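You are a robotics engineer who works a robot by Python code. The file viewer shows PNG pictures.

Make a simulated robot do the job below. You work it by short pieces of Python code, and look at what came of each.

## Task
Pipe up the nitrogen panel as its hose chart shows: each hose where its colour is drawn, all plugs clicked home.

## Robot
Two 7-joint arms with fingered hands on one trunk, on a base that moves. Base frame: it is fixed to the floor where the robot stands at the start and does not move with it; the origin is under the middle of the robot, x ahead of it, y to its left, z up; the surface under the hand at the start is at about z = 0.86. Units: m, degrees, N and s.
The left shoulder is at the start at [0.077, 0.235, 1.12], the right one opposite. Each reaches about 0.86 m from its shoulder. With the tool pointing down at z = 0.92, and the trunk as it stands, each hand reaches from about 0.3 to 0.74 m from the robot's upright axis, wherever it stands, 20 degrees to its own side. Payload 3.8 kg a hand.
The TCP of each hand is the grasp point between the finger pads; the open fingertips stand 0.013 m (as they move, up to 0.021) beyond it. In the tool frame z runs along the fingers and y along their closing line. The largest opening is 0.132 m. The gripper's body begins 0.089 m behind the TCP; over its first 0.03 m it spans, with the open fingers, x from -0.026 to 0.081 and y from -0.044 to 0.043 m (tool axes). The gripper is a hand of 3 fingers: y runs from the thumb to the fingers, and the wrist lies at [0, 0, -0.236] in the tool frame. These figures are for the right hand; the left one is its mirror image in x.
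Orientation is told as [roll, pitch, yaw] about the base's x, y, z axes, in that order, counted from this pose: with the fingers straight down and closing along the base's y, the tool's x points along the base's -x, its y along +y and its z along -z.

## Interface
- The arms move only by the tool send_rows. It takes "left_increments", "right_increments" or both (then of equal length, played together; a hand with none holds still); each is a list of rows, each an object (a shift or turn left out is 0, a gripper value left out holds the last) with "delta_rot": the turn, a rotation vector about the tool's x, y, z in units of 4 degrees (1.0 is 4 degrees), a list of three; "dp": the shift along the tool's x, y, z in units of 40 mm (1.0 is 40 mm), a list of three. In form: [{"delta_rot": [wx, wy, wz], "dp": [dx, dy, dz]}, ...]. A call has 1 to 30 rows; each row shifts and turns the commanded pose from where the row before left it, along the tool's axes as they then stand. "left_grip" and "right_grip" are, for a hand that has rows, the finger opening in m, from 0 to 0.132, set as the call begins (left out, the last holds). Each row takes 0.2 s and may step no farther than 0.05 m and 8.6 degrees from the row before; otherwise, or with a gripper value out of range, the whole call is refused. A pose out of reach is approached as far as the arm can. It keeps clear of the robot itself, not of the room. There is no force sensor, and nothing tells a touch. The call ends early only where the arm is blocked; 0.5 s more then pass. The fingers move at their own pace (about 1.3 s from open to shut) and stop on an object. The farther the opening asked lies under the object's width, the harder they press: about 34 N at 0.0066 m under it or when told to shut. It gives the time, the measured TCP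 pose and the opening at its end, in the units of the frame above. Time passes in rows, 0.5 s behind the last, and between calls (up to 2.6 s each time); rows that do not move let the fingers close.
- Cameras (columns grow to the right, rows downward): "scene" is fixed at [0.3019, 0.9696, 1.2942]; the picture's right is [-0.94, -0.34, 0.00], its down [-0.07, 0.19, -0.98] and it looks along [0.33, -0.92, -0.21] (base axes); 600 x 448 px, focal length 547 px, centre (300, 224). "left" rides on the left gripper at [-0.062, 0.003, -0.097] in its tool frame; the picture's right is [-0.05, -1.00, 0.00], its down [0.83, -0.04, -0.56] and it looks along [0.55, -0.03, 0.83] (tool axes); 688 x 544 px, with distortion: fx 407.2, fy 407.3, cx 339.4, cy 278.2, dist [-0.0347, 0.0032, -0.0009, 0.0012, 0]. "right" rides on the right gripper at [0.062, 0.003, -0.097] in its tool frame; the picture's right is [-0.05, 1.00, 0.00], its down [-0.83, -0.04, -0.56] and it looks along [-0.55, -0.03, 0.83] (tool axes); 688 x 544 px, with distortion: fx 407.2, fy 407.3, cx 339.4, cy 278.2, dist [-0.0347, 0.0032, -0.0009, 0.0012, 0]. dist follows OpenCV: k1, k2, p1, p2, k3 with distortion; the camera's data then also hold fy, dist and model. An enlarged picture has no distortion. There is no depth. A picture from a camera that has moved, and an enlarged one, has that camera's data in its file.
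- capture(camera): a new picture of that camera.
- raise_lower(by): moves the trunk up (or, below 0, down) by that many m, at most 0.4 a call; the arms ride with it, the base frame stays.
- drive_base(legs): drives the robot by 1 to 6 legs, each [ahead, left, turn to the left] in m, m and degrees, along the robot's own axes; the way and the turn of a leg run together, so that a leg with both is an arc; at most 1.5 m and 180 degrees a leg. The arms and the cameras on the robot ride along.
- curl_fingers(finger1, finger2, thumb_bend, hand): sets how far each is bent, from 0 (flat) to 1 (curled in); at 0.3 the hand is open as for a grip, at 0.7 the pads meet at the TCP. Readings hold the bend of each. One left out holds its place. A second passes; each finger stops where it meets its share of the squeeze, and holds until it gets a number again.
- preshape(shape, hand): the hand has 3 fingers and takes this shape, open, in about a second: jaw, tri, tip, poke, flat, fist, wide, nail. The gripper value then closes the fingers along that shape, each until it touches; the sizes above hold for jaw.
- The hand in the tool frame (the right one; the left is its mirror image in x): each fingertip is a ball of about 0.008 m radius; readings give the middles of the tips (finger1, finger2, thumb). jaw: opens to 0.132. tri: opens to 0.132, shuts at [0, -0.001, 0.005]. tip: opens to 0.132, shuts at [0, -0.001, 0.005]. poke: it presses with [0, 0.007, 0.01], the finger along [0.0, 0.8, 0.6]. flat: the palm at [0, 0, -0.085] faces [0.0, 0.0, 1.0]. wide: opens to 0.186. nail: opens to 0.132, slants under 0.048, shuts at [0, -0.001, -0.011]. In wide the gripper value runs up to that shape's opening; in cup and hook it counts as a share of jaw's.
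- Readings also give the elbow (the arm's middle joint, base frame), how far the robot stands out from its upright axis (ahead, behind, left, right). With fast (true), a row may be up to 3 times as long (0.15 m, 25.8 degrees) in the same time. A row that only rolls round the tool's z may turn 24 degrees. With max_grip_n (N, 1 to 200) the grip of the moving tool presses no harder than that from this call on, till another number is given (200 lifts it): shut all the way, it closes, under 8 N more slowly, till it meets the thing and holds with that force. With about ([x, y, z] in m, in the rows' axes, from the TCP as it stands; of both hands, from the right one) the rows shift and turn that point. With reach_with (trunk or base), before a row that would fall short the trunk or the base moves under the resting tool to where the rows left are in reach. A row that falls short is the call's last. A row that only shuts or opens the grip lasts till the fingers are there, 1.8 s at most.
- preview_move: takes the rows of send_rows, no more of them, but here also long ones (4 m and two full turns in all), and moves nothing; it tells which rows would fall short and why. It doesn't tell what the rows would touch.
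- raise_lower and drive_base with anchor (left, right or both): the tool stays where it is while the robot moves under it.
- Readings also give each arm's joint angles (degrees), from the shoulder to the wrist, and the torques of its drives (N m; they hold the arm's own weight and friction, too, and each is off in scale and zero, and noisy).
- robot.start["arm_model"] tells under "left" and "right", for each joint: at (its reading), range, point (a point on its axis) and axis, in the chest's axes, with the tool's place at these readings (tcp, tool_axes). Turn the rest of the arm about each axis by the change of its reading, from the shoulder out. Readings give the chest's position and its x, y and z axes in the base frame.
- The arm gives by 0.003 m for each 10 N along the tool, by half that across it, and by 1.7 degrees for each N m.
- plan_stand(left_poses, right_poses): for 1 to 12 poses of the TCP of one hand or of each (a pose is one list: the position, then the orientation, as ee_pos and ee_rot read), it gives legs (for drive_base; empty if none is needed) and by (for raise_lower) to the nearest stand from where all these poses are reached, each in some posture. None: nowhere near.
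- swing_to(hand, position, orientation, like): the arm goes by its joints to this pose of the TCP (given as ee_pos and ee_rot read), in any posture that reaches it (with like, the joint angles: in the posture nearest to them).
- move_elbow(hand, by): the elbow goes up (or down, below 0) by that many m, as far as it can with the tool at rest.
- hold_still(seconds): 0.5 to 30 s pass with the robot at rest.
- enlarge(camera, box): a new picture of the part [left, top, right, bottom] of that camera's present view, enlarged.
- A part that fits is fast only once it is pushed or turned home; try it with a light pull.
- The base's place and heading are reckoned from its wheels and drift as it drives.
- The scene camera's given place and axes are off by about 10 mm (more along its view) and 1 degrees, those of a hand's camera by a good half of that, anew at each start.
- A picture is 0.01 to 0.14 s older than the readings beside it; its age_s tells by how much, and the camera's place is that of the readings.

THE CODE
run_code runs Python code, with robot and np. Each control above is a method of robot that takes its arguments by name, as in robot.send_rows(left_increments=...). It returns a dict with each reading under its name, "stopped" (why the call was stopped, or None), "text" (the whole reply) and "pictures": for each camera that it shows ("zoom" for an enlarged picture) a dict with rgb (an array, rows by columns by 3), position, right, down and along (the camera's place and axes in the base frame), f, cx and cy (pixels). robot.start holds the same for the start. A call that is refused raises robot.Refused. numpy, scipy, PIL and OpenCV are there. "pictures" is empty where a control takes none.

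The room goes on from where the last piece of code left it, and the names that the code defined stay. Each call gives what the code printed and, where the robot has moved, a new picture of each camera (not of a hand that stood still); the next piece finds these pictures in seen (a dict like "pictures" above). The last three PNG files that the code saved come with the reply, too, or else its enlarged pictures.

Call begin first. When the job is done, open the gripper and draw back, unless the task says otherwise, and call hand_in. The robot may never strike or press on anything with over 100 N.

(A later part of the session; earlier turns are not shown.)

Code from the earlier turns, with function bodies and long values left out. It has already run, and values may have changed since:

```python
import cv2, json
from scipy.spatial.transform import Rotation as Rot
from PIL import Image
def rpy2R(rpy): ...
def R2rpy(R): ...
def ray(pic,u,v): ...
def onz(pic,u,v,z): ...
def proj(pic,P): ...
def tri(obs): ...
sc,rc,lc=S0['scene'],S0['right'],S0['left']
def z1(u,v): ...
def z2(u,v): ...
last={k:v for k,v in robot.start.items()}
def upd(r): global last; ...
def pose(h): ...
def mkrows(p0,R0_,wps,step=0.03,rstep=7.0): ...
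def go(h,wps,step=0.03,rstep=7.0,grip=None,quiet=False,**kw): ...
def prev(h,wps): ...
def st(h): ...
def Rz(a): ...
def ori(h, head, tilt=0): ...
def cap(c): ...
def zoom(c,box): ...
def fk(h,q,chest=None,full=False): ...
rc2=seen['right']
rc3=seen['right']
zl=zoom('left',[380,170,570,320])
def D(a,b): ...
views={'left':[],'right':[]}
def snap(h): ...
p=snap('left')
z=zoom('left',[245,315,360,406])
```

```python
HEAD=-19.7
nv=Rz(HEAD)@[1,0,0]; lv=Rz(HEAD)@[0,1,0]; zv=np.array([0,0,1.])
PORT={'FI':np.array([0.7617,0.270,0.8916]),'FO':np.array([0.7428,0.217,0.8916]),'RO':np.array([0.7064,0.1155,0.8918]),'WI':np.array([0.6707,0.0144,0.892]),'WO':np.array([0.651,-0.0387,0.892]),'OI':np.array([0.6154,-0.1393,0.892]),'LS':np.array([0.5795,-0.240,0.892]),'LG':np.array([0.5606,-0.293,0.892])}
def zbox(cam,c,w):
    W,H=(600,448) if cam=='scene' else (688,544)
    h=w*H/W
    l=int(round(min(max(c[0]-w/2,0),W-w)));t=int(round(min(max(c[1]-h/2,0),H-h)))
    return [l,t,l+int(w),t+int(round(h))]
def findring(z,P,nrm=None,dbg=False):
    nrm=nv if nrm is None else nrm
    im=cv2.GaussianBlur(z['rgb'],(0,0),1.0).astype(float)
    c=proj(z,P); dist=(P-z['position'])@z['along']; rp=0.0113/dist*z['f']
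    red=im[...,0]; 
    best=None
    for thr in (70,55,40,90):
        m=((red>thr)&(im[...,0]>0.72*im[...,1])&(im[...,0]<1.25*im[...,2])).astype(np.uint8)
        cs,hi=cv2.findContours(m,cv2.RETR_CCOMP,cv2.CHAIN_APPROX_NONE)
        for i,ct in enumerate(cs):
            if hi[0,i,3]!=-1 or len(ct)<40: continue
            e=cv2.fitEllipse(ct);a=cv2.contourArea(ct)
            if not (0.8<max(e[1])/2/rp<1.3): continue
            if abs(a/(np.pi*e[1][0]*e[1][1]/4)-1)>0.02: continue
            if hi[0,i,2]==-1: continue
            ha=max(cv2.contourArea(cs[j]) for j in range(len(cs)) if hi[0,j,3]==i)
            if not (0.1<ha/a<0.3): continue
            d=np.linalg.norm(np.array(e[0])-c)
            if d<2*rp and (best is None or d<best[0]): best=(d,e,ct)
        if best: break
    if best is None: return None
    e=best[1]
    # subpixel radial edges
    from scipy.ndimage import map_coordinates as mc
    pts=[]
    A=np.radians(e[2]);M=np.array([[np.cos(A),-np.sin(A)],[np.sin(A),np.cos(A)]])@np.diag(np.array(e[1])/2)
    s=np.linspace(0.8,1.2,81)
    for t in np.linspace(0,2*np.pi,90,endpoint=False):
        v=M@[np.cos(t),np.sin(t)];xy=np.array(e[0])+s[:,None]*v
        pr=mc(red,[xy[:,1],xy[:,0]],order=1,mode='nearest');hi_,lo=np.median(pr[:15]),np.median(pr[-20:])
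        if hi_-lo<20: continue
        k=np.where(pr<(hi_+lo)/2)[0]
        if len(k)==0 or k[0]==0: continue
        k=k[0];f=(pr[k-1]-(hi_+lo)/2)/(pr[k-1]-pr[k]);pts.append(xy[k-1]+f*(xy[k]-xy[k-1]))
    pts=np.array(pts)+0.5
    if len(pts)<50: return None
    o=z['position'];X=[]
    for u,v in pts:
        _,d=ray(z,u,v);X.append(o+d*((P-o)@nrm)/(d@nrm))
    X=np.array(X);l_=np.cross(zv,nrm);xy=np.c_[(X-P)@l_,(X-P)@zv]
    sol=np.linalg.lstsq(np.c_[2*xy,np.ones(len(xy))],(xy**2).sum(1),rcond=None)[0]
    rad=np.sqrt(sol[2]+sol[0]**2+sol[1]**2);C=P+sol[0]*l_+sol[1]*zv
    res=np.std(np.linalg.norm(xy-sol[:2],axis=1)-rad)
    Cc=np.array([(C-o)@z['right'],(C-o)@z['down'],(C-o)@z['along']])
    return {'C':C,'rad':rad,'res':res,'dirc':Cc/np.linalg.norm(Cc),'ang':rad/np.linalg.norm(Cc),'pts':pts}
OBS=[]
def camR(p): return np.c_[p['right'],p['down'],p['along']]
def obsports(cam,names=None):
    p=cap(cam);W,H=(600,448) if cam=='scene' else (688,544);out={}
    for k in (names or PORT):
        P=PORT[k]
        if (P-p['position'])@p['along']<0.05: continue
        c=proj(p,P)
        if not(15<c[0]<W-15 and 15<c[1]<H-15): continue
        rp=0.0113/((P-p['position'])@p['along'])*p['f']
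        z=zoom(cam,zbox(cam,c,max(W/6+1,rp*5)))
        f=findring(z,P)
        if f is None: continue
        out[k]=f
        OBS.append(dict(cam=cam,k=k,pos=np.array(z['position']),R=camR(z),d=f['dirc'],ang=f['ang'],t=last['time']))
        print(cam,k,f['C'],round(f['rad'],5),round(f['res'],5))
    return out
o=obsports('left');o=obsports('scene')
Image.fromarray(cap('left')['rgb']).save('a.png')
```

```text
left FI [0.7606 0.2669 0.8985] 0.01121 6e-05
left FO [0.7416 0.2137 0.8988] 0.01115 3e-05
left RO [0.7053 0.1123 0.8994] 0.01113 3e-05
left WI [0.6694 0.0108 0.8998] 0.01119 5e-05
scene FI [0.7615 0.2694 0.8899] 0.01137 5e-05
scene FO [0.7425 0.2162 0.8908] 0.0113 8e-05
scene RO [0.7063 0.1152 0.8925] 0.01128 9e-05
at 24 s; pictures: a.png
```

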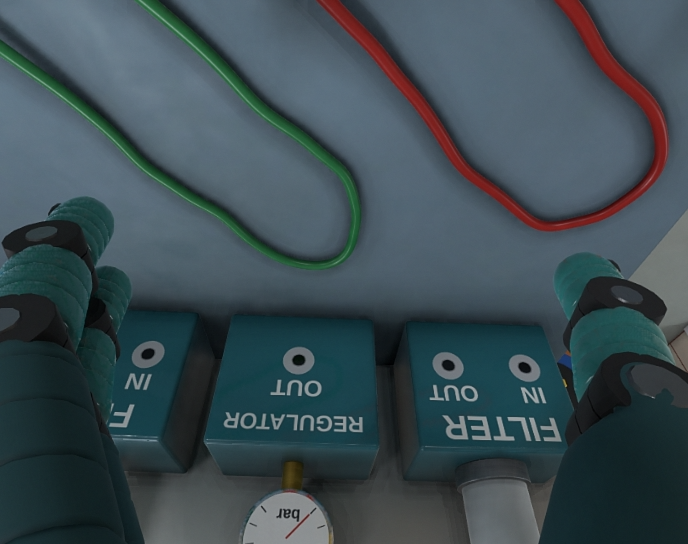

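```python
def PF(n,l,z): return n*nv+l*lv+z*zv
def toPF(P): return np.array([P@nv,P@lv,P[2]])
def ori2(h,dh,tilt,roll=0):
    return Rz(HEAD+dh)@Rot.from_euler('x',roll,degrees=True).as_matrix()@ori(h,0,tilt)
vs=[(0.55,0.42,0.93,0,20,0),(0.53,0.36,0.94,25,35,0),(0.55,0.30,0.93,0,0,0),(0.53,0.33,0.95,-25,10,15),(0.54,0.24,0.93,0,25,-15),(0.50,0.22,1.0,-10,0,0),(0.45,0.25,0.96,10,25,0)]
for v in vs:
    r=go('left',[(PF(*v[:3]),ori2('left',*v[3:]))])
    upd(robot.hold_still(seconds=0.5))
    obsports('left')
Image.fromarray(cap('left')['rgb']).save('a.png')
```

```text
left t 25.3 pos [0.6614, 0.2133, 0.9274] rot [0.0, 20.1, 160.2] gap 0.1311 q [107.7, 63.8, -77.8, 81.6, -90.2, 69.4, 113.6] elb [0.3417, 0.4142, 1.1522]
left FI [0.7604 0.2664 0.8981] 0.01127 6e-05
left FO [0.7413 0.2128 0.8982] 0.01121 3e-05
left RO [0.7047 0.1108 0.8986] 0.0112 4e-05
left t 27.2 pos [0.6186, 0.1584, 0.941] rot [-0.4, 35.4, -174.7] gap 0.1311 q [109.6, 62.4, -81.2, 106.7, -118.2, 74.7, 170.4] elb [0.3486, 0.4103, 1.1692]
left FI [0.7609 0.2679 0.9005] 0.0112 6e-05
left FO [0.742  0.2147 0.9006] 0.01117 4e-05
left RO [0.7055 0.1131 0.9009] 0.01118 3e-05
left t 29.4 pos [0.6187, 0.0976, 0.9305] rot [0.4, -0.3, 160.4] gap 0.1311 q [113.5, 40.4, -77.7, 61.8, -82.9, 91.0, 116.5] elb [0.3914, 0.2936, 1.1582]
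left RO [0.7053 0.1123 0.8973] 0.0112 4e-05
left WI [0.6691 0.0099 0.8973] 0.0113 7e-05
left t 31.3 pos [0.6097, 0.131, 0.9493] rot [-15.5, 9.8, 132.3] gap 0.1311 q [114.1, 54.1, -79.7, 90.4, -97.4, 82.5, 106.2] elb [0.3674, 0.3615, 1.1802]
left FO [0.7404 0.2104 0.8988] 0.01107 4e-05
left RO [0.7043 0.1097 0.8995] 0.01107 3e-05
left WI [0.6686 0.0085 0.8998] 0.01116 6e-05
left WO [ 0.6492 -0.0437  0.9007] 0.01107 3e-05
left t 33.5 pos [0.5889, 0.0426, 0.9298] rot [16.4, 24.2, 167.0] gap 0.1311 q [105.3, 56.7, -72.3, 98.6, -95.4, 62.0, 141.2] elb [0.3642, 0.3871, 1.1385]
left WI [0.6694 0.0108 0.8994] 0.01126 6e-05
left WO [ 0.6497 -0.0422  0.9001] 0.01116 4e-05
left t 35.5 pos [0.5452, 0.0407, 0.9986] rot [0.0, -0.1, 150.5] gap 0.1311 q [121.4, 42.3, -75.2, 78.1, -77.6, 96.1, 123.8] elb [0.3874, 0.2915, 1.1961]
left RO [0.7047 0.1109 0.8967] 0.01098 0.00041
left WI [0.6689 0.0095 0.8971] 0.01122 6e-05
left WO [ 0.6493 -0.0434  0.8981] 0.01112 4e-05
left OI [ 0.6134 -0.145   0.8985] 0.01111 4e-05
left t 37.8 pos [0.5075, 0.0835, 0.9617] rot [0.1, 25.0, 170.5] gap 0.1311 q [117.5, 61.3, -79.4, 119.9, -102.0, 78.4, 167.9] elb [0.3492, 0.3924, 1.1956]
left FO [0.7419 0.2144 0.8993] 0.01113 3e-05
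left RO [0.7055 0.113  0.8996] 0.01113 3e-05
left WI [0.6697 0.0116 0.8997] 0.01122 6e-05
left WO [ 0.65   -0.0414  0.9002] 0.01114 3e-05
at 38 s; pictures: scene, left, a.png
```

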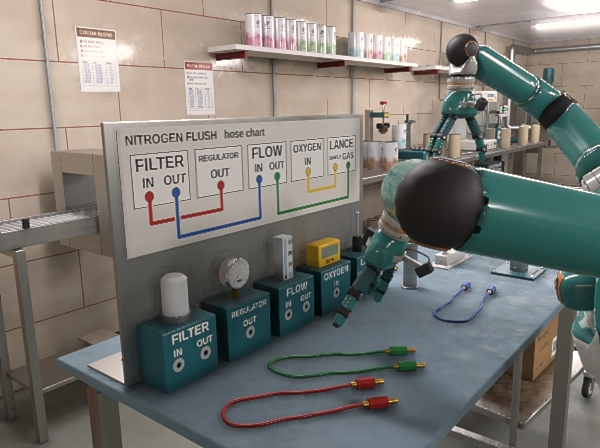

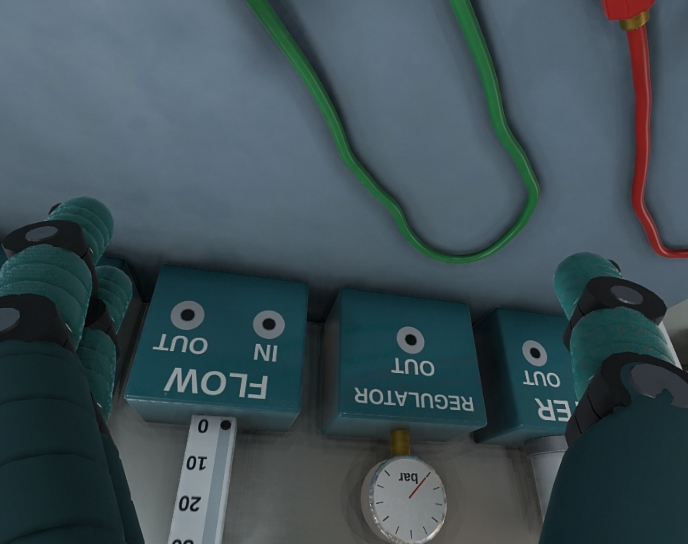

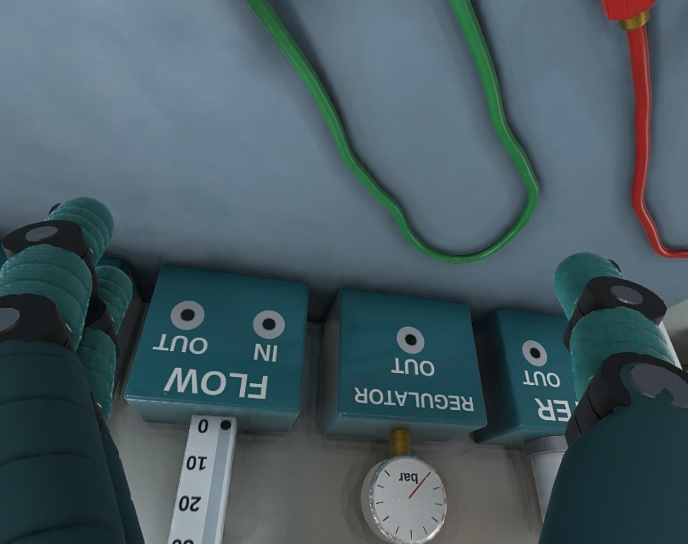

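```python
r=go('left',[(PF(0.42,0.42,1.02),ori2('left',-20,0))])
p_,R_=pose('left');c_=cap('left');print(R_.T@(c_['position']-p_),R_.T@camR(c_))
r=go('right',[(PF(0.44,-0.05,1.10),ori2('right',0,15))])
obsports('right')
vs=[(0.47,0.02,1.0,0,15,0),(0.53,0.06,0.94,0,25,0)]
for v in vs:
    r=go('right',[(PF(*v[:3]),ori2('right',*v[3:]))])
    upd(robot.hold_still(seconds=0.5))
    obsports('right')
p_,R_=pose('right');c_=cap('right');print(R_.T@(c_['position']-p_),R_.T@camR(c_))
Image.fromarray(cap('right')['rgb'][:8,:8]).save('a.png')
```

```text
left t 40.2 pos [0.5367, 0.2539, 1.0212] rot [-0.2, 0.0, 139.9] gap 0.1311 q [117.2, 72.6, -75.0, 90.4, -74.9, 98.3, 95.5] elb [0.3098, 0.4405, 1.2089]
[-0.063   0.0037 -0.0968] [[-0.0541  0.8314  0.553 ]
 [-0.9985 -0.0462 -0.028 ]
 [ 0.0023 -0.5536  0.8328]]
right t 42.0 pos [0.4004, -0.1943, 1.1009] rot [-0.1, -15.1, -19.5] gap 0.1318 q [150.1, 81.0, -91.3, 125.1, 113.5, -92.0, 2.6] elb [0.2345, -0.4546, 1.3045]
right OI [ 0.6149 -0.1407  0.8963] 0.01115 4e-05
right LS [ 0.579  -0.2415  0.8959] 0.01121 3e-05
right LG [ 0.5601 -0.2944  0.8958] 0.01118 4e-05
right t 43.5 pos [0.4483, -0.1396, 1.0002] rot [0.0, -15.0, -19.6] gap 0.1318 q [140.4, 67.2, -98.4, 122.7, 100.8, -78.6, 10.8] elb [0.3034, -0.4021, 1.284]
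right OI [ 0.6149 -0.1406  0.8975] 0.01112 3e-05
right LS [ 0.579  -0.2414  0.8977] 0.01118 3e-05
right LG [ 0.5602 -0.2942  0.8977] 0.01112 3e-05
right t 45.2 pos [0.5182, -0.1232, 0.942] rot [0.1, -24.8, -19.9] gap 0.1318 q [133.5, 57.2, -103.9, 115.9, 82.7, -73.2, 17.2] elb [0.3431, -0.3591, 1.2599]
right OI [ 0.6152 -0.14    0.8998] 0.01107 3e-05
right LS [ 0.5793 -0.2405  0.8998] 0.01114 4e-05
[ 0.0625  0.005  -0.0982] [[-0.0524 -0.8302 -0.555 ]
 [ 0.9986 -0.044  -0.0285]
 [-0.0007 -0.5558  0.8314]]
at 46 s; pictures: scene, right, left, a.png
```

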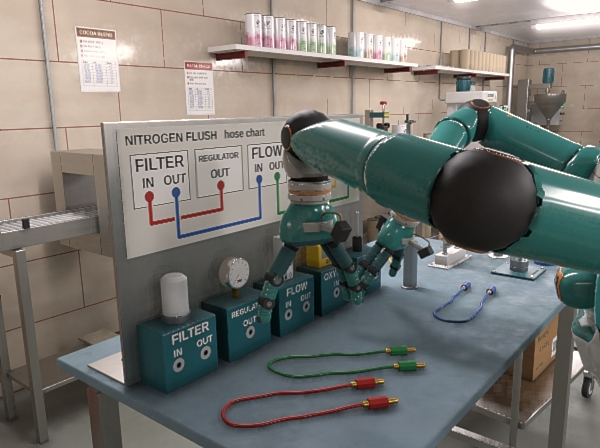

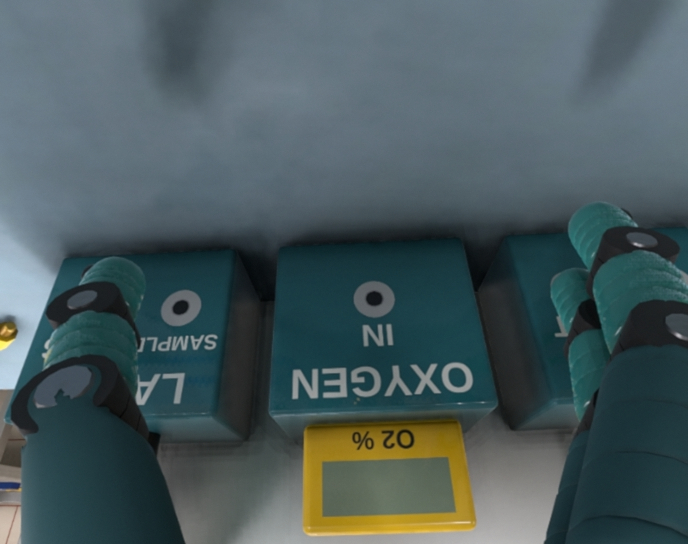

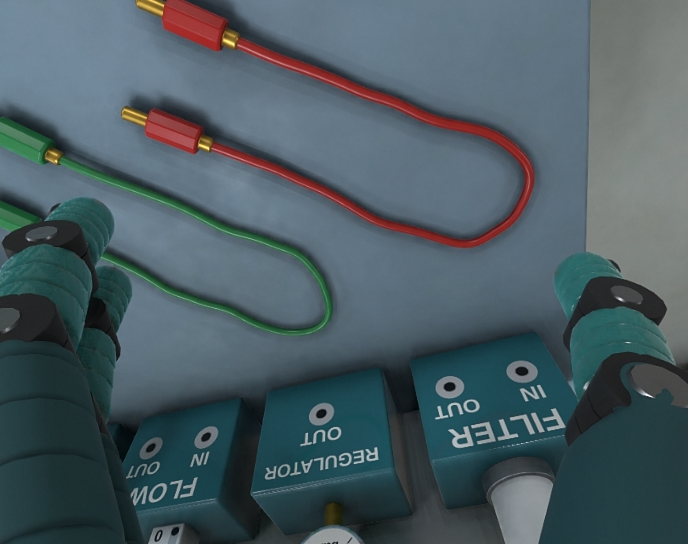

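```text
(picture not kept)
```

```python
vs=[(0.53,0.13,0.94,25,30,0),(0.55,0.15,0.93,0,0,0),(0.53,0.10,0.95,-25,10,15),(0.53,0.14,0.94,0,20,-18),(0.47,0.10,1.0,-10,0,0)]
for v in vs:
    r=go('right',[(PF(*v[:3]),ori2('right',*v[3:]))],quiet=True)
    upd(robot.hold_still(seconds=0.5))
    obsports('right')
st('right')
from scipy.optimize import least_squares
KS=list(PORT)
def model(x):
    hd,n0,z0,rad=x[:4];ls=x[4:12];R=Rz(hd)
    return {k:R@np.array([n0,l,z0]) for k,l in zip(KS,ls)},rad,{'left':x[12:18],'right':x[18:24],'scene':x[24:30]}
def resid(x,ret=False):
    Pm,rad,dl=model(x);out=[]
    for o in OBS:
        d=dl[o['cam']];pos=o['pos']+o['R']@d[:3];R=o['R']@Rot.from_rotvec(d[3:]).as_matrix()
        v=R.T@(Pm[o['k']]-pos);D=np.linalg.norm(v)
        e=(v/D-o['d'])*D*1000
        out.append(np.r_[e,(rad/o['ang']-D)*1000*(0.15 if o['cam']!='scene' else 0.02)])
    if ret: return np.array(out)
    pr=np.r_[x[12:15]/0.006,x[15:18]/0.012,x[18:21]/0.006,x[21:24]/0.012,x[24:27]/0.012,x[27:30]/0.02]*0.2
    return np.r_[np.ravel(out),pr]
x0=np.r_[HEAD,0.627,0.897,0.0112,[PORT[k]@lv for k in KS],np.zeros(18)]
sol=least_squares(resid,x0,loss='soft_l1',f_scale=0.4,x_scale=np.r_[1,np.ones(29)*0.01])
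print(sol.x[:4],sol.x[4:12]);print(sol.x[12:].reshape(3,6))
E=resid(sol.x,True);print('rms',E.std(0))
J=sol.jac;cov=np.linalg.inv(J.T@J)*0.2**2;print(np.sqrt(np.diag(cov)))
Image.fromarray(cap('right')['rgb'][:8,:8]).save('a.png')
```

```text
right WI [0.6714 0.0162 0.8996] 0.01123 5e-05
right WO [ 0.6516 -0.037   0.9   ] 0.01113 3e-05
right WI [0.6697 0.0115 0.8953] 0.01113 4e-05
right WO [ 0.6502 -0.041   0.8959] 0.01102 4e-05
right OI [ 0.6147 -0.1412  0.8955] 0.01106 4e-05
right WI [0.6689 0.0094 0.8984] 0.01111 4e-05
right WO [ 0.6494 -0.0432  0.899 ] 0.01101 4e-05
right OI [ 0.614  -0.1431  0.8988] 0.01102 3e-05
right LS [ 0.5784 -0.243   0.8988] 0.01107 4e-05
right WO [ 0.6505 -0.04    0.8985] 0.01101 3e-05
right OI [ 0.6151 -0.1402  0.8983] 0.01104 3e-05
right LG [ 0.5605 -0.2933  0.898 ] 0.01107 5e-05
right WO [ 0.6502 -0.041   0.8964] 0.01109 3e-05
right OI [ 0.6145 -0.1417  0.896 ] 0.01111 3e-05
right LS [ 0.5786 -0.2425  0.8958] 0.01118 4e-05
right t 55.7 pos [0.478, -0.0642, 1.0013] rot [0.1, -0.1, -29.9] gap 0.1318 q [136.0, 53.0, -95.7, 98.8, 116.3, -80.5, 9.1] elb [0.345, -0.3354, 1.2764]
[-19.9633   0.6193   0.8992   0.0111] [ 0.5086  0.452   0.3444  0.2372  0.1811  0.074  -0.0329 -0.089 ]
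[[-0.0008 -0.0028 -0.0038  0.0031  0.0001  0.0078]
 [-0.0031 -0.0046 -0.0067 -0.0046 -0.0026  0.0049]
 [-0.0057 -0.0019  0.0066  0.0015  0.0155  0.017 ]]
rms [0.3944 0.4422 0.1375 0.1785]
[0.047  0.0002 0.0002 0.     0.0006 0.0006 0.0005 0.0005 0.0005 0.0005 0.0005 0.0006 0.0004 0.0004 0.0003 0.0012 0.0009 0.0008 0.0003 0.0004 0.0003
 0.0011 0.0012 0.0007 0.0074 0.0093 0.0037 0.0084 0.0062 0.0099]
at 56 s; pictures: scene, right, a.png
```

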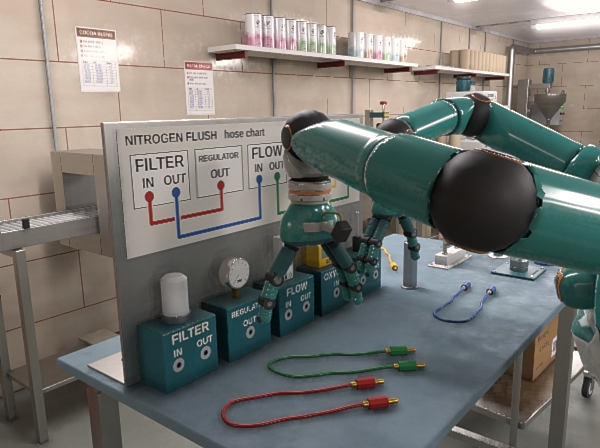

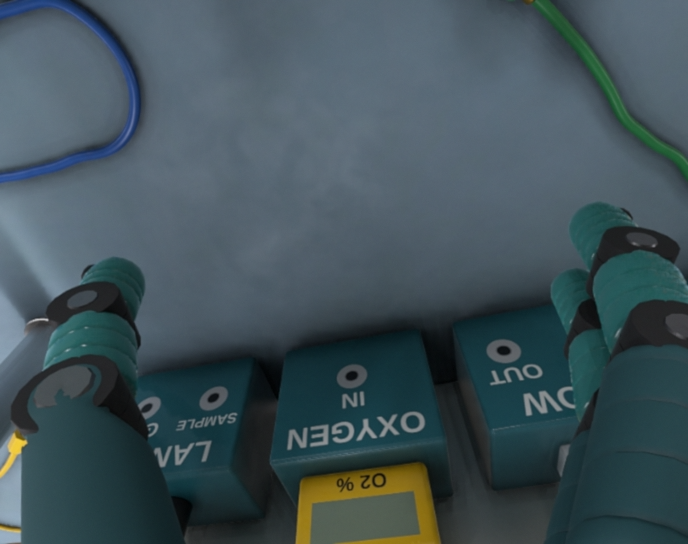

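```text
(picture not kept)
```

```python
Pm,RAD,DL=model(sol.x);PORT.update(Pm);HEAD=sol.x[0];N0=sol.x[1];Z0=sol.x[2]
nv=Rz(HEAD)@[1,0,0]; lv=Rz(HEAD)@[0,1,0]
def fix(p,cam):
    q=dict(p);R=camR(p);d=DL[cam]
    q['position']=np.array(p['position'])+R@d[:3];R=R@Rot.from_rotvec(d[3:]).as_matrix()
    q['right'],q['down'],q['along']=R.T; q['raw']=(np.array(p['position']),camR(p));return q
def cap(c): return fix(robot.capture(camera=c)['pictures'][c],c)
def zoom(c,box): return fix(robot.enlarge(camera=c,box=[int(b) for b in box])['pictures']['zoom'],c)
def onn(pic,u,v,n):
    o,d=ray(pic,u,v);return o+d*(n-o@nv)/(d@nv)
for k,o in enumerate(OBS):
    if k==0 or o['t']!=OBS[k-1]['t'] or o['cam']!=OBS[k-1]['cam']: print(o['cam'],o['t'],E[k])
pL=fix(p,'left')   # first frontal view
print('reg box bottom',toPF(onn(pL,300,316,N0)),'top',toPF(onn(pL,206,441,N0)),toPF(onn(pL,378,447,N0)))
zt=toPF(onn(pL,290,444,N0))[2]
print('gauge stem',toPF(onz(pL,293,463,zt)),'back edge',toPF(onz(pL,220,472,zt)),'jar front',toPF(onz(pL,492,460,zt)))
lcF=fix(lc,'left');l2=fix(seen['left'],'left')
cl=cap('left');print(proj(cl,PF(0.35,0.35,0.868)))
Image.fromarray(cl['rgb']).save('a.png')
```

```text
left 24.0 [-0.3506  0.2285  0.1095 -0.244 ]
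scene 24.0 [-0.0718  0.0171 -0.0203 -0.1348]
left 25.8 [-0.0887  1.0874 -0.0964 -0.2863]
left 27.7 [ 0.4482 -0.1928 -0.1364 -0.1357]
left 29.9 [-0.3741 -0.0371  0.0865 -0.0032]
left 31.8 [ 0.0242 -0.7424 -0.1323  0.2121]
left 34.0 [-0.1609 -0.2368  0.0195 -0.124 ]
left 36.0 [ 0.5142 -0.191  -0.2402  0.8257]
left 38.3 [-0.0437 -0.0908  0.0379  0.19  ]
right 42.0 [ 0.1517  0.1228 -0.0385  0.0569]
right 44.0 [-0.1687 -0.1114  0.0421 -0.0108]
right 45.7 [-1.1626 -0.3391  0.1128 -0.0055]
right 47.4 [-0.1925 -0.7867  0.1102 -0.1541]
right 49.6 [ 0.9447  0.2995 -0.5298 -0.0644]
right 51.6 [ 0.0111  0.3216  0.0723 -0.1211]
right 53.9 [-0.5061 -0.5734  0.2217  0.0444]
right 55.7 [-0.0384 -0.1761  0.0471 -0.0077]
reg box bottom [0.6193 0.3428 0.8599] top [0.6193 0.2921 0.9584] [0.6193 0.3988 0.9585]
gauge stem [0.656  0.3445 0.9584] back edge [0.6829 0.2896 0.9584] jar front [0.6392 0.4777 0.9584]
[178.9728  63.673 ]
at 56 s; pictures: a.png
```

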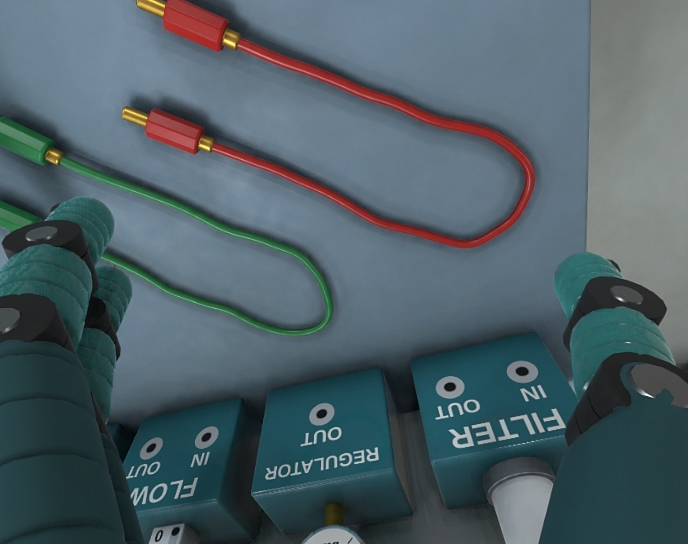

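```python
ZT=0.8595
r1,r2,r3=fix(rc,'right'),fix(rc2,'right'),fix(rc3,'right')
X,e=tri([(r1,180,276),(r2,217,278),(r3,453.5,190)]);print('post top',toPF(X),e)
print('post dia',np.linalg.norm(onz(r3,433,190,X[2])-onz(r3,474,190,X[2])),'flange',toPF(onz(r3,406,150,ZT+.003)),toPF(onz(r3,449,148,ZT+.003)))
print('rack',[toPF(onz(r3,*p,ZT+0.004)) for p in [(265,218),(293,259),(152,280)]])
print('auger tops',[toPF(onz(r3,213,358,z)) for z in (0.98,1.0,1.03,1.06)], 'base',toPF(onz(r3,238,268,0.885)))
print('yellow',[toPF(onz(r3,*p,ZT+0.008)) for p in [(385,251),(367,288),(430,268),(410,302)]])
yl=[(367,288),(345,318),(327,343),(322,360),(312,378),(316,392),(335,396),(355,387),(372,362),(385,345),(395,322),(410,302)]
Y=np.array([toPF(onz(r3,*p,ZT+0.003)) for p in yl]);print(Y[:,:2].T,'len',np.linalg.norm(np.diff(Y,axis=0),axis=1).sum())
print('panel end',toPF(onz(r3,483,236,ZT)),toPF(onz(r3,510,309,ZT)),'table back',toPF(onz(r3,400,394,ZT)),toPF(onz(r3,228,448,ZT)))
bl=[(163,97),(208,102),(250,106),(290,103),(340,108),(365,120),(371,145),(362,166),(335,171),(280,158),(245,157),(210,151),(169,148)]
B=np.array([toPF(onz(r2,*p,ZT+0.004)) for p in bl]);print(B[:,:2].T,'len',np.linalg.norm(np.diff(B[1:-1],axis=0),axis=1).sum())
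rl=[(138,3),(238,43),(320,73),(420,115),(490,133),(525,165),(528,195),(500,230),(465,245),(380,223),(300,180),(212,146),(123,112)]
Rr=np.array([toPF(onz(cl,*p,ZT+0.004)) for p in rl]);print(Rr[:,:2].T,'len',np.linalg.norm(np.diff(Rr[1:-1],axis=0),axis=1).sum())
gl=[(60,160),(150,193),(220,228),(280,247),(320,280),(325,318),(295,332),(220,308),(160,287),(105,257),(40,225)]
G=np.array([toPF(onz(cl,*p,ZT+0.004)) for p in gl]);print(G[:,:2].T,'len',np.linalg.norm(np.diff(G,axis=0),axis=1).sum())
print('left edge',toPF(onz(cl,589,20,ZT)),toPF(onz(cl,586,240,ZT)),'front',toPF(onz(r2,400,0,ZT)),toPF(onz(r2,687,78,ZT)))
scF=fix(sc,'scene');print('panel top',toPF(onn(scF,112,123,0.685)),toPF(onn(scF,362,116,0.685)))
```

```text
post top [ 0.563  -0.158   0.9721] [0.0014, 0.0004, 0.001]
post dia 0.032796955203596545 flange [ 0.5534 -0.1768  0.8625] [ 0.5722 -0.1373  0.8625]
rack [array([ 0.5478, -0.3453,  0.8635]), array([ 0.608 , -0.346 ,  0.8635]), array([ 0.5503, -0.5153,  0.8635])]
auger tops [array([ 0.6144, -0.4339,  0.98  ]), array([ 0.601 , -0.4171,  1.    ]), array([ 0.5809, -0.3918,  1.03  ]), array([ 0.5609, -0.3666,  1.06  ])] base [ 0.5781 -0.3992  0.885 ]
yellow [array([ 0.6481, -0.2447,  0.8675]), array([ 0.6852, -0.2862,  0.8675]), array([ 0.6951, -0.2071,  0.8675]), array([ 0.7307, -0.2479,  0.8675])]
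[[ 0.6885  0.7179  0.7451  0.77    0.795   0.8242  0.846   0.8426  0.8077  0.7868  0.7557  0.7345]
 [-0.2875 -0.3341 -0.3765 -0.3987 -0.4298 -0.44   -0.4191 -0.3832 -0.338  -0.308  -0.2791 -0.2487]] len 0.4491682229203095
panel end [ 0.6888 -0.1369  0.8595] [ 0.8109 -0.1379  0.8595] table back [ 0.8931 -0.3313  0.8595] [ 0.8792 -0.6485  0.8595]
[[ 0.392   0.3867  0.3809  0.3674  0.3604  0.3675  0.3955  0.4244  0.4384  0.4365  0.4446  0.4462  0.4531]
 [-0.2584 -0.2048 -0.1546 -0.1076 -0.0475 -0.0145  0.0004 -0.0041 -0.0372 -0.1103 -0.1548 -0.1997 -0.2517]] len 0.4538393254293593
[[0.3172 0.3508 0.3789 0.4185 0.4417 0.4688 0.4905 0.5116 0.5162 0.4808 0.435  0.3975 0.3626]
 [0.3419 0.3846 0.4228 0.4728 0.5121 0.5318 0.5325 0.5119 0.4865 0.4322 0.39   0.3453 0.3033]] len 0.4527787563646579
[[0.3751 0.4128 0.4506 0.4775 0.5132 0.5494 0.556  0.5145 0.4821 0.446  0.4094]
 [0.2477 0.2914 0.3245 0.3589 0.3771 0.3691 0.3406 0.2926 0.2575 0.2327 0.2037]] len 0.4597763001896389
left edge [0.3973 0.5729 0.8595] [0.5415 0.5735 0.8595] front [ 0.239  -0.008   0.8595] [0.2359 0.3499 0.8595]
panel top [0.685  0.5502 1.2783] [ 0.685  -0.1277  1.2762]
at 56 s; pictures: none, as the robot has not moved
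```

```python
r=go('right',[(PF(0.42,0.0,1.08),ori2('right',0,0)),(PF(0.40,-0.15,1.10),ori2('right',0,0))])
r=go('left',[(PF(0.33,0.44,1.04),ori2('left',-20,0))])
print(last['stands out'],last['robot x, y, heading'])
r=upd(robot.drive_base(legs=[[0,0,-20]]));print(r['text'])
```

```text
right t 58.4 pos [0.3222, -0.2795, 1.0995] rot [0.3, 0.2, -19.9] gap 0.1318 q [146.8, 100.8, -86.9, 127.7, 127.2, -102.6, -9.6] elb [0.1603, -0.5186, 1.2552]
left t 59.6 pos [0.4606, 0.2993, 1.0391] rot [-0.2, 0.0, 140.2] gap 0.1311 q [116.3, 87.7, -72.7, 106.7, -70.6, 98.9, 97.4] elb [0.2434, 0.4954, 1.2194]
[0.523, 0.28, 0.567, 0.589] [-0.0017, -0.001, -0.1]
time: 61.1
left_ee_pos: [0.5366, 0.1221, 1.0398]
left_ee_rot: [-0.2, 0.0, 119.8]
left_finger_gap: 0.1311
left_shape: jaw
left_bend: [0.3, 0.3, 0.31]
left_fingertips: [[-0.0118, 0.0741, 0.0049], [0.0124, 0.0738, 0.0052], [-0.0002, -0.074, 0.0038]]
left_joint angles: [116.3, 87.5, -72.8, 106.5, -70.5, 99.0, 97.4]
left_joint torques: [10.24, 2.2, 5.79, -1.33, 0.0, 0.0, -0.04]
left_elbow: [0.3989, 0.3798, 1.2198]
right_ee_pos: [0.2073, -0.3751, 1.0984]
right_ee_rot: [0.0, 0.1, -40.3]
right_finger_gap: 0.1318
right_shape: jaw
right_bend: [0.3, 0.3, 0.3]
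right_fingertips: [[0.012, 0.0739, 0.0048], [-0.0119, 0.0739, 0.0052], [0.0004, -0.0745, 0.0035]]
right_joint angles: [146.2, 100.6, -87.4, 127.9, 126.7, -102.0, -9.6]
right_joint torques: [6.64, -3.7, 5.3, -2.97, 0.05, -0.14, -0.09]
right_elbow: [-0.0277, -0.543, 1.2563]
trunk travel left (down, up): [-0.411, 0.071]
robot x, y, heading: [0.0008, 0.0032, -20.6]
stands out: [0.523, 0.28, 0.567, 0.589]
chest position: [0.0286, -0.0108, 1.1115]
chest axes: [[0.8672, -0.3217, -0.38], [0.3478, 0.9376, -0.0002], [0.3563, -0.132, 0.925]]
at 61 s; pictures: scene, right, left
```

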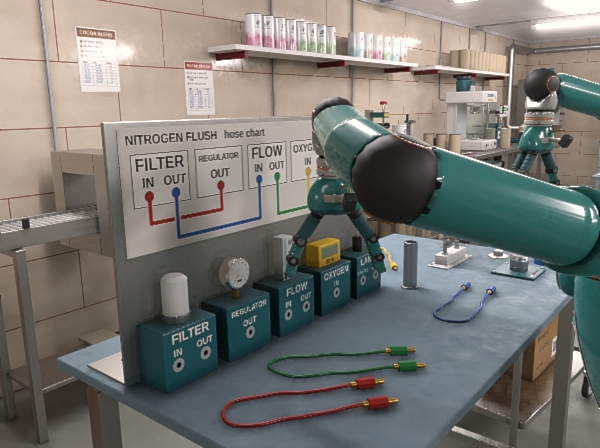

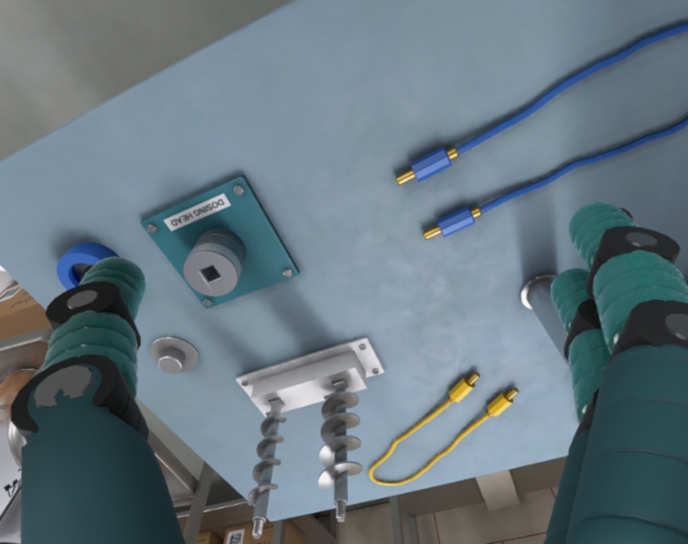

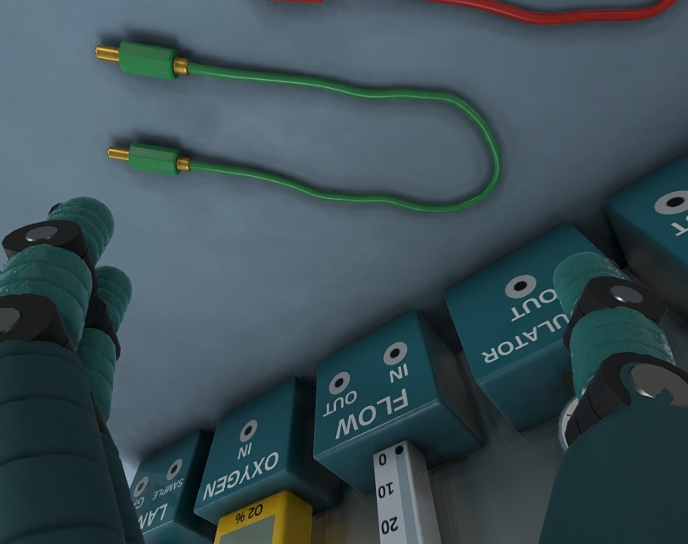

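```python
PL={k:float(PORT[k]@lv) for k in PORT}
ORG=np.zeros(3); HEAD0=HEAD
def PF(n,l,z): return ORG+n*nv+l*lv+z*zv
def toPF(P): P=np.array(P)-ORG; return np.array([P@nv,P@lv,P[2]])
def onn(pic,u,v,n):
    o,d=ray(pic,u,v);return o+d*(n-(o-ORG)@nv)/(d@nv)
_fix=fix
def fix(p,cam):
    q=_fix(p,cam)
    if cam=='scene':
        R=Rz(HEAD-HEAD0);q['position']=ORG+R@q['position']
        for a in('right','down','along'): q[a]=R@q[a]
    return q
def seeports(cam,names=None,pr=True):
    p=cap(cam);W,H=(600,448) if cam=='scene' else (688,544);out={}
    for k in (names or PORT):
        P=PORT[k];dep=(P-p['position'])@p['along']
        if dep<0.05: continue
        c=proj(p,P)
        if not(15<c[0]<W-15 and 15<c[1]<H-15): continue
        z=zoom(cam,zbox(cam,c,max(W/6+1,0.0113/dep*p['f']*5)))
        f=findring(z,P)
        if f is None or f['res']>1.5e-4: continue
        o=z['position'];f['o']=o;f['d']=(f['C']-o)/np.linalg.norm(f['C']-o);f['X']=o+f['d']*RAD/f['ang'];out[k]=f
        if pr: print(cam,k,'size-based err mm',((toPF(f['X'])-toPF(P))*1000).round(1),'on face',((toPF(f['C'])-toPF(P))*1000).round(1))
    return out
def register(obl,fixhead=False):
    global ORG,HEAD,nv,lv
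    def rs(x):
        out=[]
        for ob in obl:
            for k,f in ob.items():
                P=np.r_[x[0],x[1],0]+Rz(x[2])@[N0,PL[k],Z0];v=P-f['o'];D=np.linalg.norm(v)
                out+=list((v/D-f['d'])*D*1000)+[(RAD/f['ang']-D)*150]
        if fixhead: out.append((x[2]-HEAD)*100)
        return np.array(out)
    s=least_squares(rs,[ORG[0],ORG[1],HEAD],x_scale=[.001,.001,.1])
    ORG=np.r_[s.x[:2],0];HEAD=s.x[2];nv=Rz(HEAD)@[1,0,0]; lv=Rz(HEAD)@[0,1,0]
    for k in PORT: PORT[k]=PF(N0,PL[k],Z0)
    print('reg',ORG,HEAD,'rms',s.fun.std())
def tiny(): Image.fromarray(np.zeros((8,8,3),np.uint8)).save('a.png')
o1=seeports('left')
r=go('left',[(PF(0.48,0.30,0.99),ori2('left',0,10))]);upd(robot.hold_still(seconds=0.5))
o2=seeports('left')
register([o1,o2]);tiny()
```

```text
left RO size-based err mm [ 3.2 -2.9  0.5] on face [-0.  -3.   4.1]
left WI size-based err mm [ 1.1 -2.6  2.2] on face [ 0.  -2.1  3.4]
left WO size-based err mm [ 1.7 -3.3  1. ] on face [ 0. -2.  3.]
left OI size-based err mm [ 0.7 -3.1  1.4] on face [ 0.  -2.2  2.3]
left LS size-based err mm [-1.2 -0.9  2.9] on face [ 0.  -3.1  1.5]
left LG size-based err mm [-0.5 -2.9  1.6] on face [ 0.  -4.   1.1]
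left t 62.7 pos [0.5547, 0.116, 0.9891] rot [-0.2, 9.9, 160.3] gap 0.1311 q [110.6, 91.2, -74.5, 115.3, -81.1, 85.1, 140.7] elb [0.3864, 0.3983, 1.2062]
left FO size-based err mm [ 4.8 -3.3 -1. ] on face [ 0.  -6.6  2.7]
left RO size-based err mm [ 3.6 -3.8 -0.7] on face [ 0.  -4.6  2.1]
left WI size-based err mm [ 1.4 -3.8  0.4] on face [ 0.  -3.5  1.5]
left WO size-based err mm [ 1.9 -4.3 -0.4] on face [ 0.  -3.3  1.1]
reg [ 0.0009 -0.0001  0.    ] -20.345354228283263 rms 0.3526759735126965
at 63 s; pictures: scene, left, a.png
```

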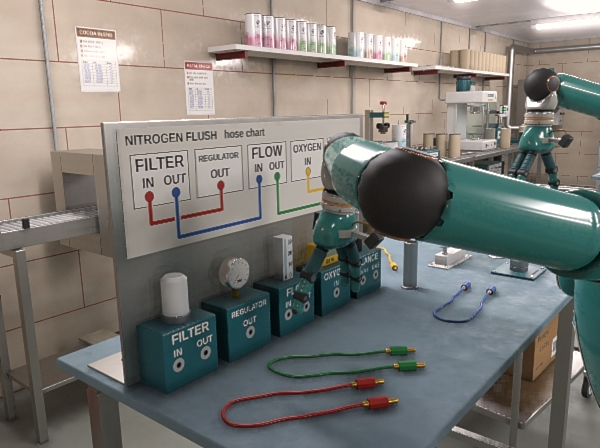

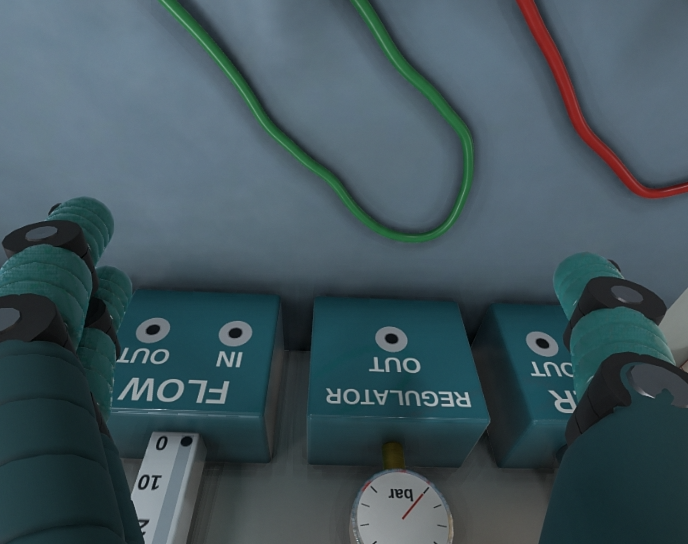

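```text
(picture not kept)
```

```python
def unit(v): return np.array(v,float)/np.linalg.norm(v)
# plug frame: origin at body front centre, x towards nose
def ringpts(x,r,n=24,ph=0): 
    t=np.arange(n)*2*np.pi/n+ph; return np.c_[np.full(n,x),r*np.cos(t),r*np.sin(t)]
RB=0.008/np.cos(np.pi/8)
PARTS={'body':np.vstack([ringpts(0,RB-.0007,8,np.pi/8),ringpts(-.0007,RB,8,np.pi/8),ringpts(-.0293,RB,8,np.pi/8),ringpts(-.03,RB-.0007,8,np.pi/8)]),
 'nose':np.vstack([ringpts(0,.004),ringpts(.014,.004),ringpts(.015,.003)]),
 'collar':np.vstack([ringpts(-.03,.0048),ringpts(-.038,.0048),ringpts(-.039,.0038)])}
def hulls(z,P,R,parts=None):
    return {k:cv2.convexHull((proj(z,P+PARTS[k]@R.T)-0.5).astype(np.float32))[:,0] for k in (parts or PARTS)}
def rmask(z,H,keys):
    m=np.zeros(z['rgb'].shape[:2],np.uint8)
    for k in keys: cv2.fillConvexPoly(m,np.round(H[k]*16).astype(np.int32),255,cv2.LINE_AA,4)
    return m/255.
def overlay(z,P,R,im=None,col=(255,255,255)):
    im=(z['rgb'] if im is None else im).copy()
    for k,h in hulls(z,P,R).items(): cv2.polylines(im,[np.round(h*16).astype(np.int32)],True,col,1,cv2.LINE_AA,4)
    return im
def colmask(rgb,col):
    hsv=cv2.cvtColor(cv2.GaussianBlur(rgb,(0,0),1),cv2.COLOR_RGB2HSV).astype(int);h,s,v=hsv[...,0],hsv[...,1],hsv[...,2]
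    br=(h>=12)&(h<=35)&(s>70)
    c={'green':(h>=50)&(h<=80)&(s>60),'red':((h<10)|(h>165))&(s>70),'blue':(h>=106)&(h<=125)&(s>125),'yellow':br,'brass':br}[col]
    return c,br
def fitplug(z,col,n,l,hd,zc=None):
    c,br=colmask(z['rgb'],col);fg=(c|br).astype(float)
    zc=ZT+0.008 if zc is None else zc
    def PR(x): return PF(x[0]/1000,x[1]/1000,zc),Rz(HEAD+x[2])
    x=np.array([n*1000,l*1000,hd])
    for sg in (25,8,2):
        fb=cv2.GaussianBlur(fg,(0,0),sg)
        def f(x):
            m=rmask(z,hulls(z,*PR(x)),PARTS); return -(m*(fb-0.45)).sum()
        from scipy.optimize import minimize
        s=minimize(f,x,method='Nelder-Mead',options=dict(initial_simplex=np.vstack([x,x+np.diag([sg/8+.3,sg/8+.3,sg/4+1])]),xatol=0.02,fatol=0.5));x=s.x
    m=rmask(z,hulls(z,*PR(x)),PARTS);print('plug',col,x.round(2),'fill',round((m*fg).sum()/m.sum(),3))
    Image.fromarray(overlay(z,*PR(x))).save('a.png')
    return np.array([x[0]/1000,x[1]/1000,x[2]])
def lookplug(h,col,g):
    p=cap(h);C=PF(g[0],g[1],ZT+.008)-0.012*(Rz(HEAD+g[2])@[1,0,0]);c=proj(p,C);dep=(C-p['position'])@p['along']
    z=zoom(h,zbox(h,c,min(688,max(115,0.10/dep*p['f']))));return fitplug(z,col,*g)
def graspP(g,back,z): return PF(g[0],g[1],z)-back*(Rz(HEAD+g[2])@[1,0,0])
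g=np.array([0.391,0.178,222.])
r=go('left',[(PF(0.43,0.24,0.98),ori2('left',-70,0)),(graspP(g,0.022,0.93),ori2('left',g[2],0))],grip=0.05)
upd(robot.hold_still(seconds=0.5))
g=lookplug('left','green',g)
```

```text
left t 68.0 pos [0.4483, 0.0397, 0.9315] rot [-0.1, 0.2, 21.6] gap 0.0498 q [107.0, 77.3, -72.7, 125.6, -79.4, 86.7, 24.6] elb [0.437, 0.3407, 1.1791]
plug green [390.3  182.67 222.72] fill 0.969
at 69 s; pictures: scene, left, a.png
```

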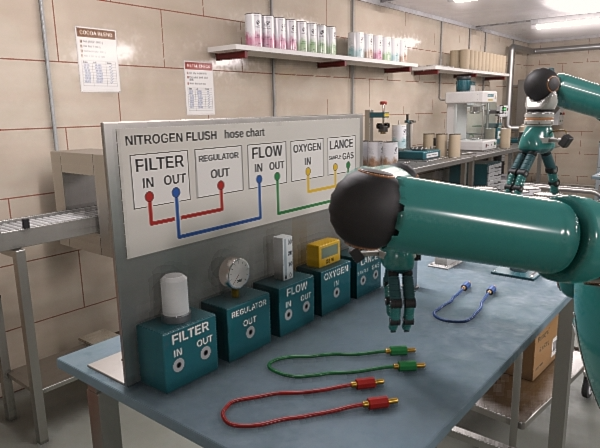

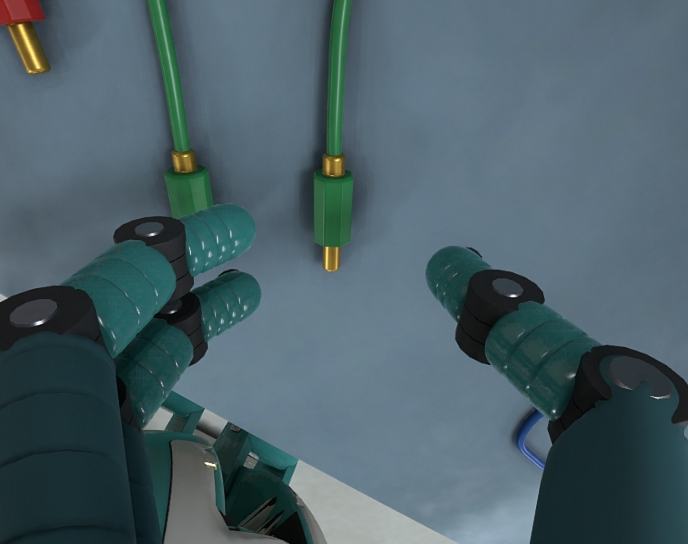

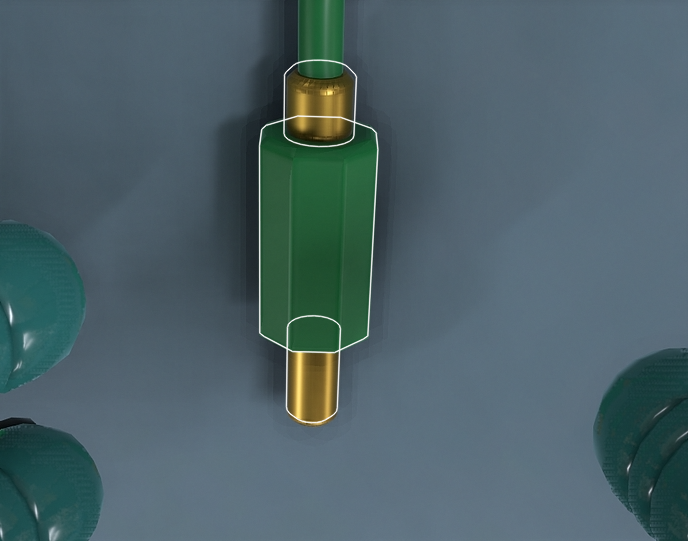

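```python
PARTS['nose']=np.vstack([ringpts(0,.004),ringpts(.0148,.004),ringpts(.016,.003)])
PARTS['collar']=np.vstack([ringpts(-.03,.0048),ringpts(-.037,.0048),ringpts(-.038,.0038)])
z=zoom('scene',[345,250,465,340])
p_,R_=pose('left');im=z['rgb'].copy()
for (y,zz) in [(0.033,0.005),(0.045,-0.018),(0.06,-0.045),(0.04,-0.09)]:
    for x in (-0.024,-0.012,0.012,0.024):
        c=proj(z,p_+R_@[x,y,zz]);cv2.circle(im,tuple(int(a) for a in c),2,(255,255,0),-1)
Image.fromarray(cv2.resize(im,None,fx=1.5,fy=1.5)).save('a.png')
print(z['f']/((p_-z['position'])@z['along'])/1000,'px/mm')
```

```text
2.8026730693677644 px/mm
at 69 s; pictures: a.png
```

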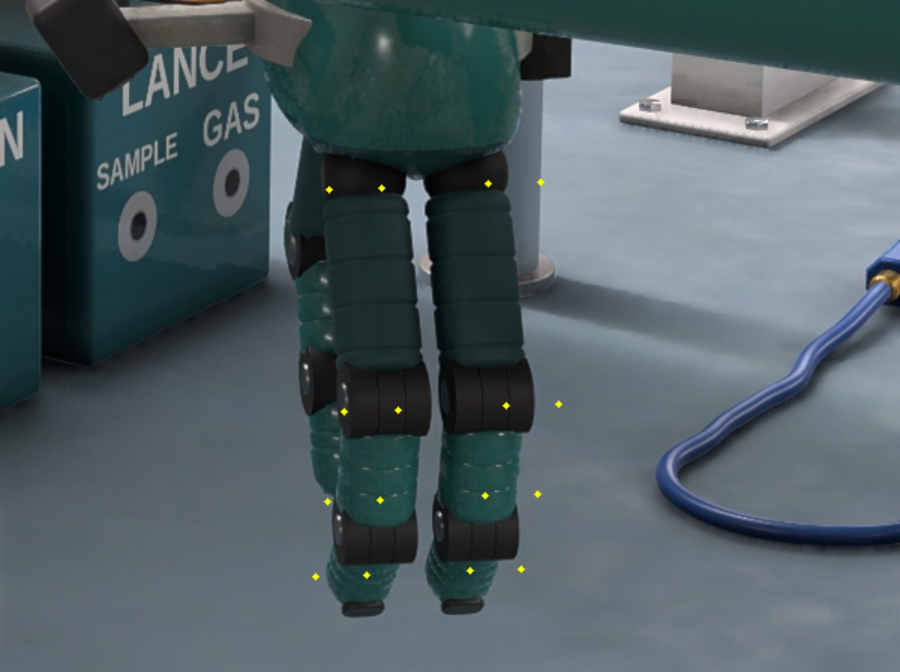

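```python
BACK=0.0225;TILT=2
def tq(h): return np.array(last[h+'_joint torques'])
def hold(s=0.5): return upd(robot.hold_still(seconds=s))
r=go('left',[(graspP(g,BACK,0.895),ori2('left',g[2],TILT))],grip=0.036,step=0.015);hold();print(tq('left'))
g=lookplug('left','green',g)
r=go('left',[(graspP(g,BACK,0.879),ori2('left',g[2],TILT))],step=0.008);hold();print(tq('left'),toPF(pose('left')[0]),toPF(graspP(g,BACK,0.879)),last['left_fingertips'])
c=proj(cap('scene'),pose('left')[0]);z=zoom('scene',zbox('scene',c,100));Image.fromarray(z['rgb']).save('b.png')
```

```text
left t 69.6 pos [0.4524, 0.045, 0.895] rot [-0.1, 1.8, 22.1] gap 0.034 q [102.1, 77.3, -74.3, 125.1, -82.9, 82.9, 23.4] elb [0.4379, 0.3437, 1.1614]
[11.55  4.18  5.58 -0.41 -0.04  0.09  0.01]
plug green [390.22 183.26 222.8 ] fill 0.961
left t 70.9 pos [0.4505, 0.0439, 0.8782] rot [0.1, 2.3, 22.7] gap 0.0349 q [100.2, 76.6, -75.1, 125.0, -84.7, 81.4, 24.1] elb [0.4408, 0.3431, 1.1521]
[11.63  4.56  5.56 -0.19 -0.03  0.07  0.  ] [0.4061 0.1975 0.8785] [0.4067 0.1985 0.879 ] [[-0.0116, 0.0264, 0.006], [0.0123, 0.026, 0.0046], [0.0002, -0.0268, 0.0032]]
at 71 s; pictures: scene, left, a.png, b.png
```

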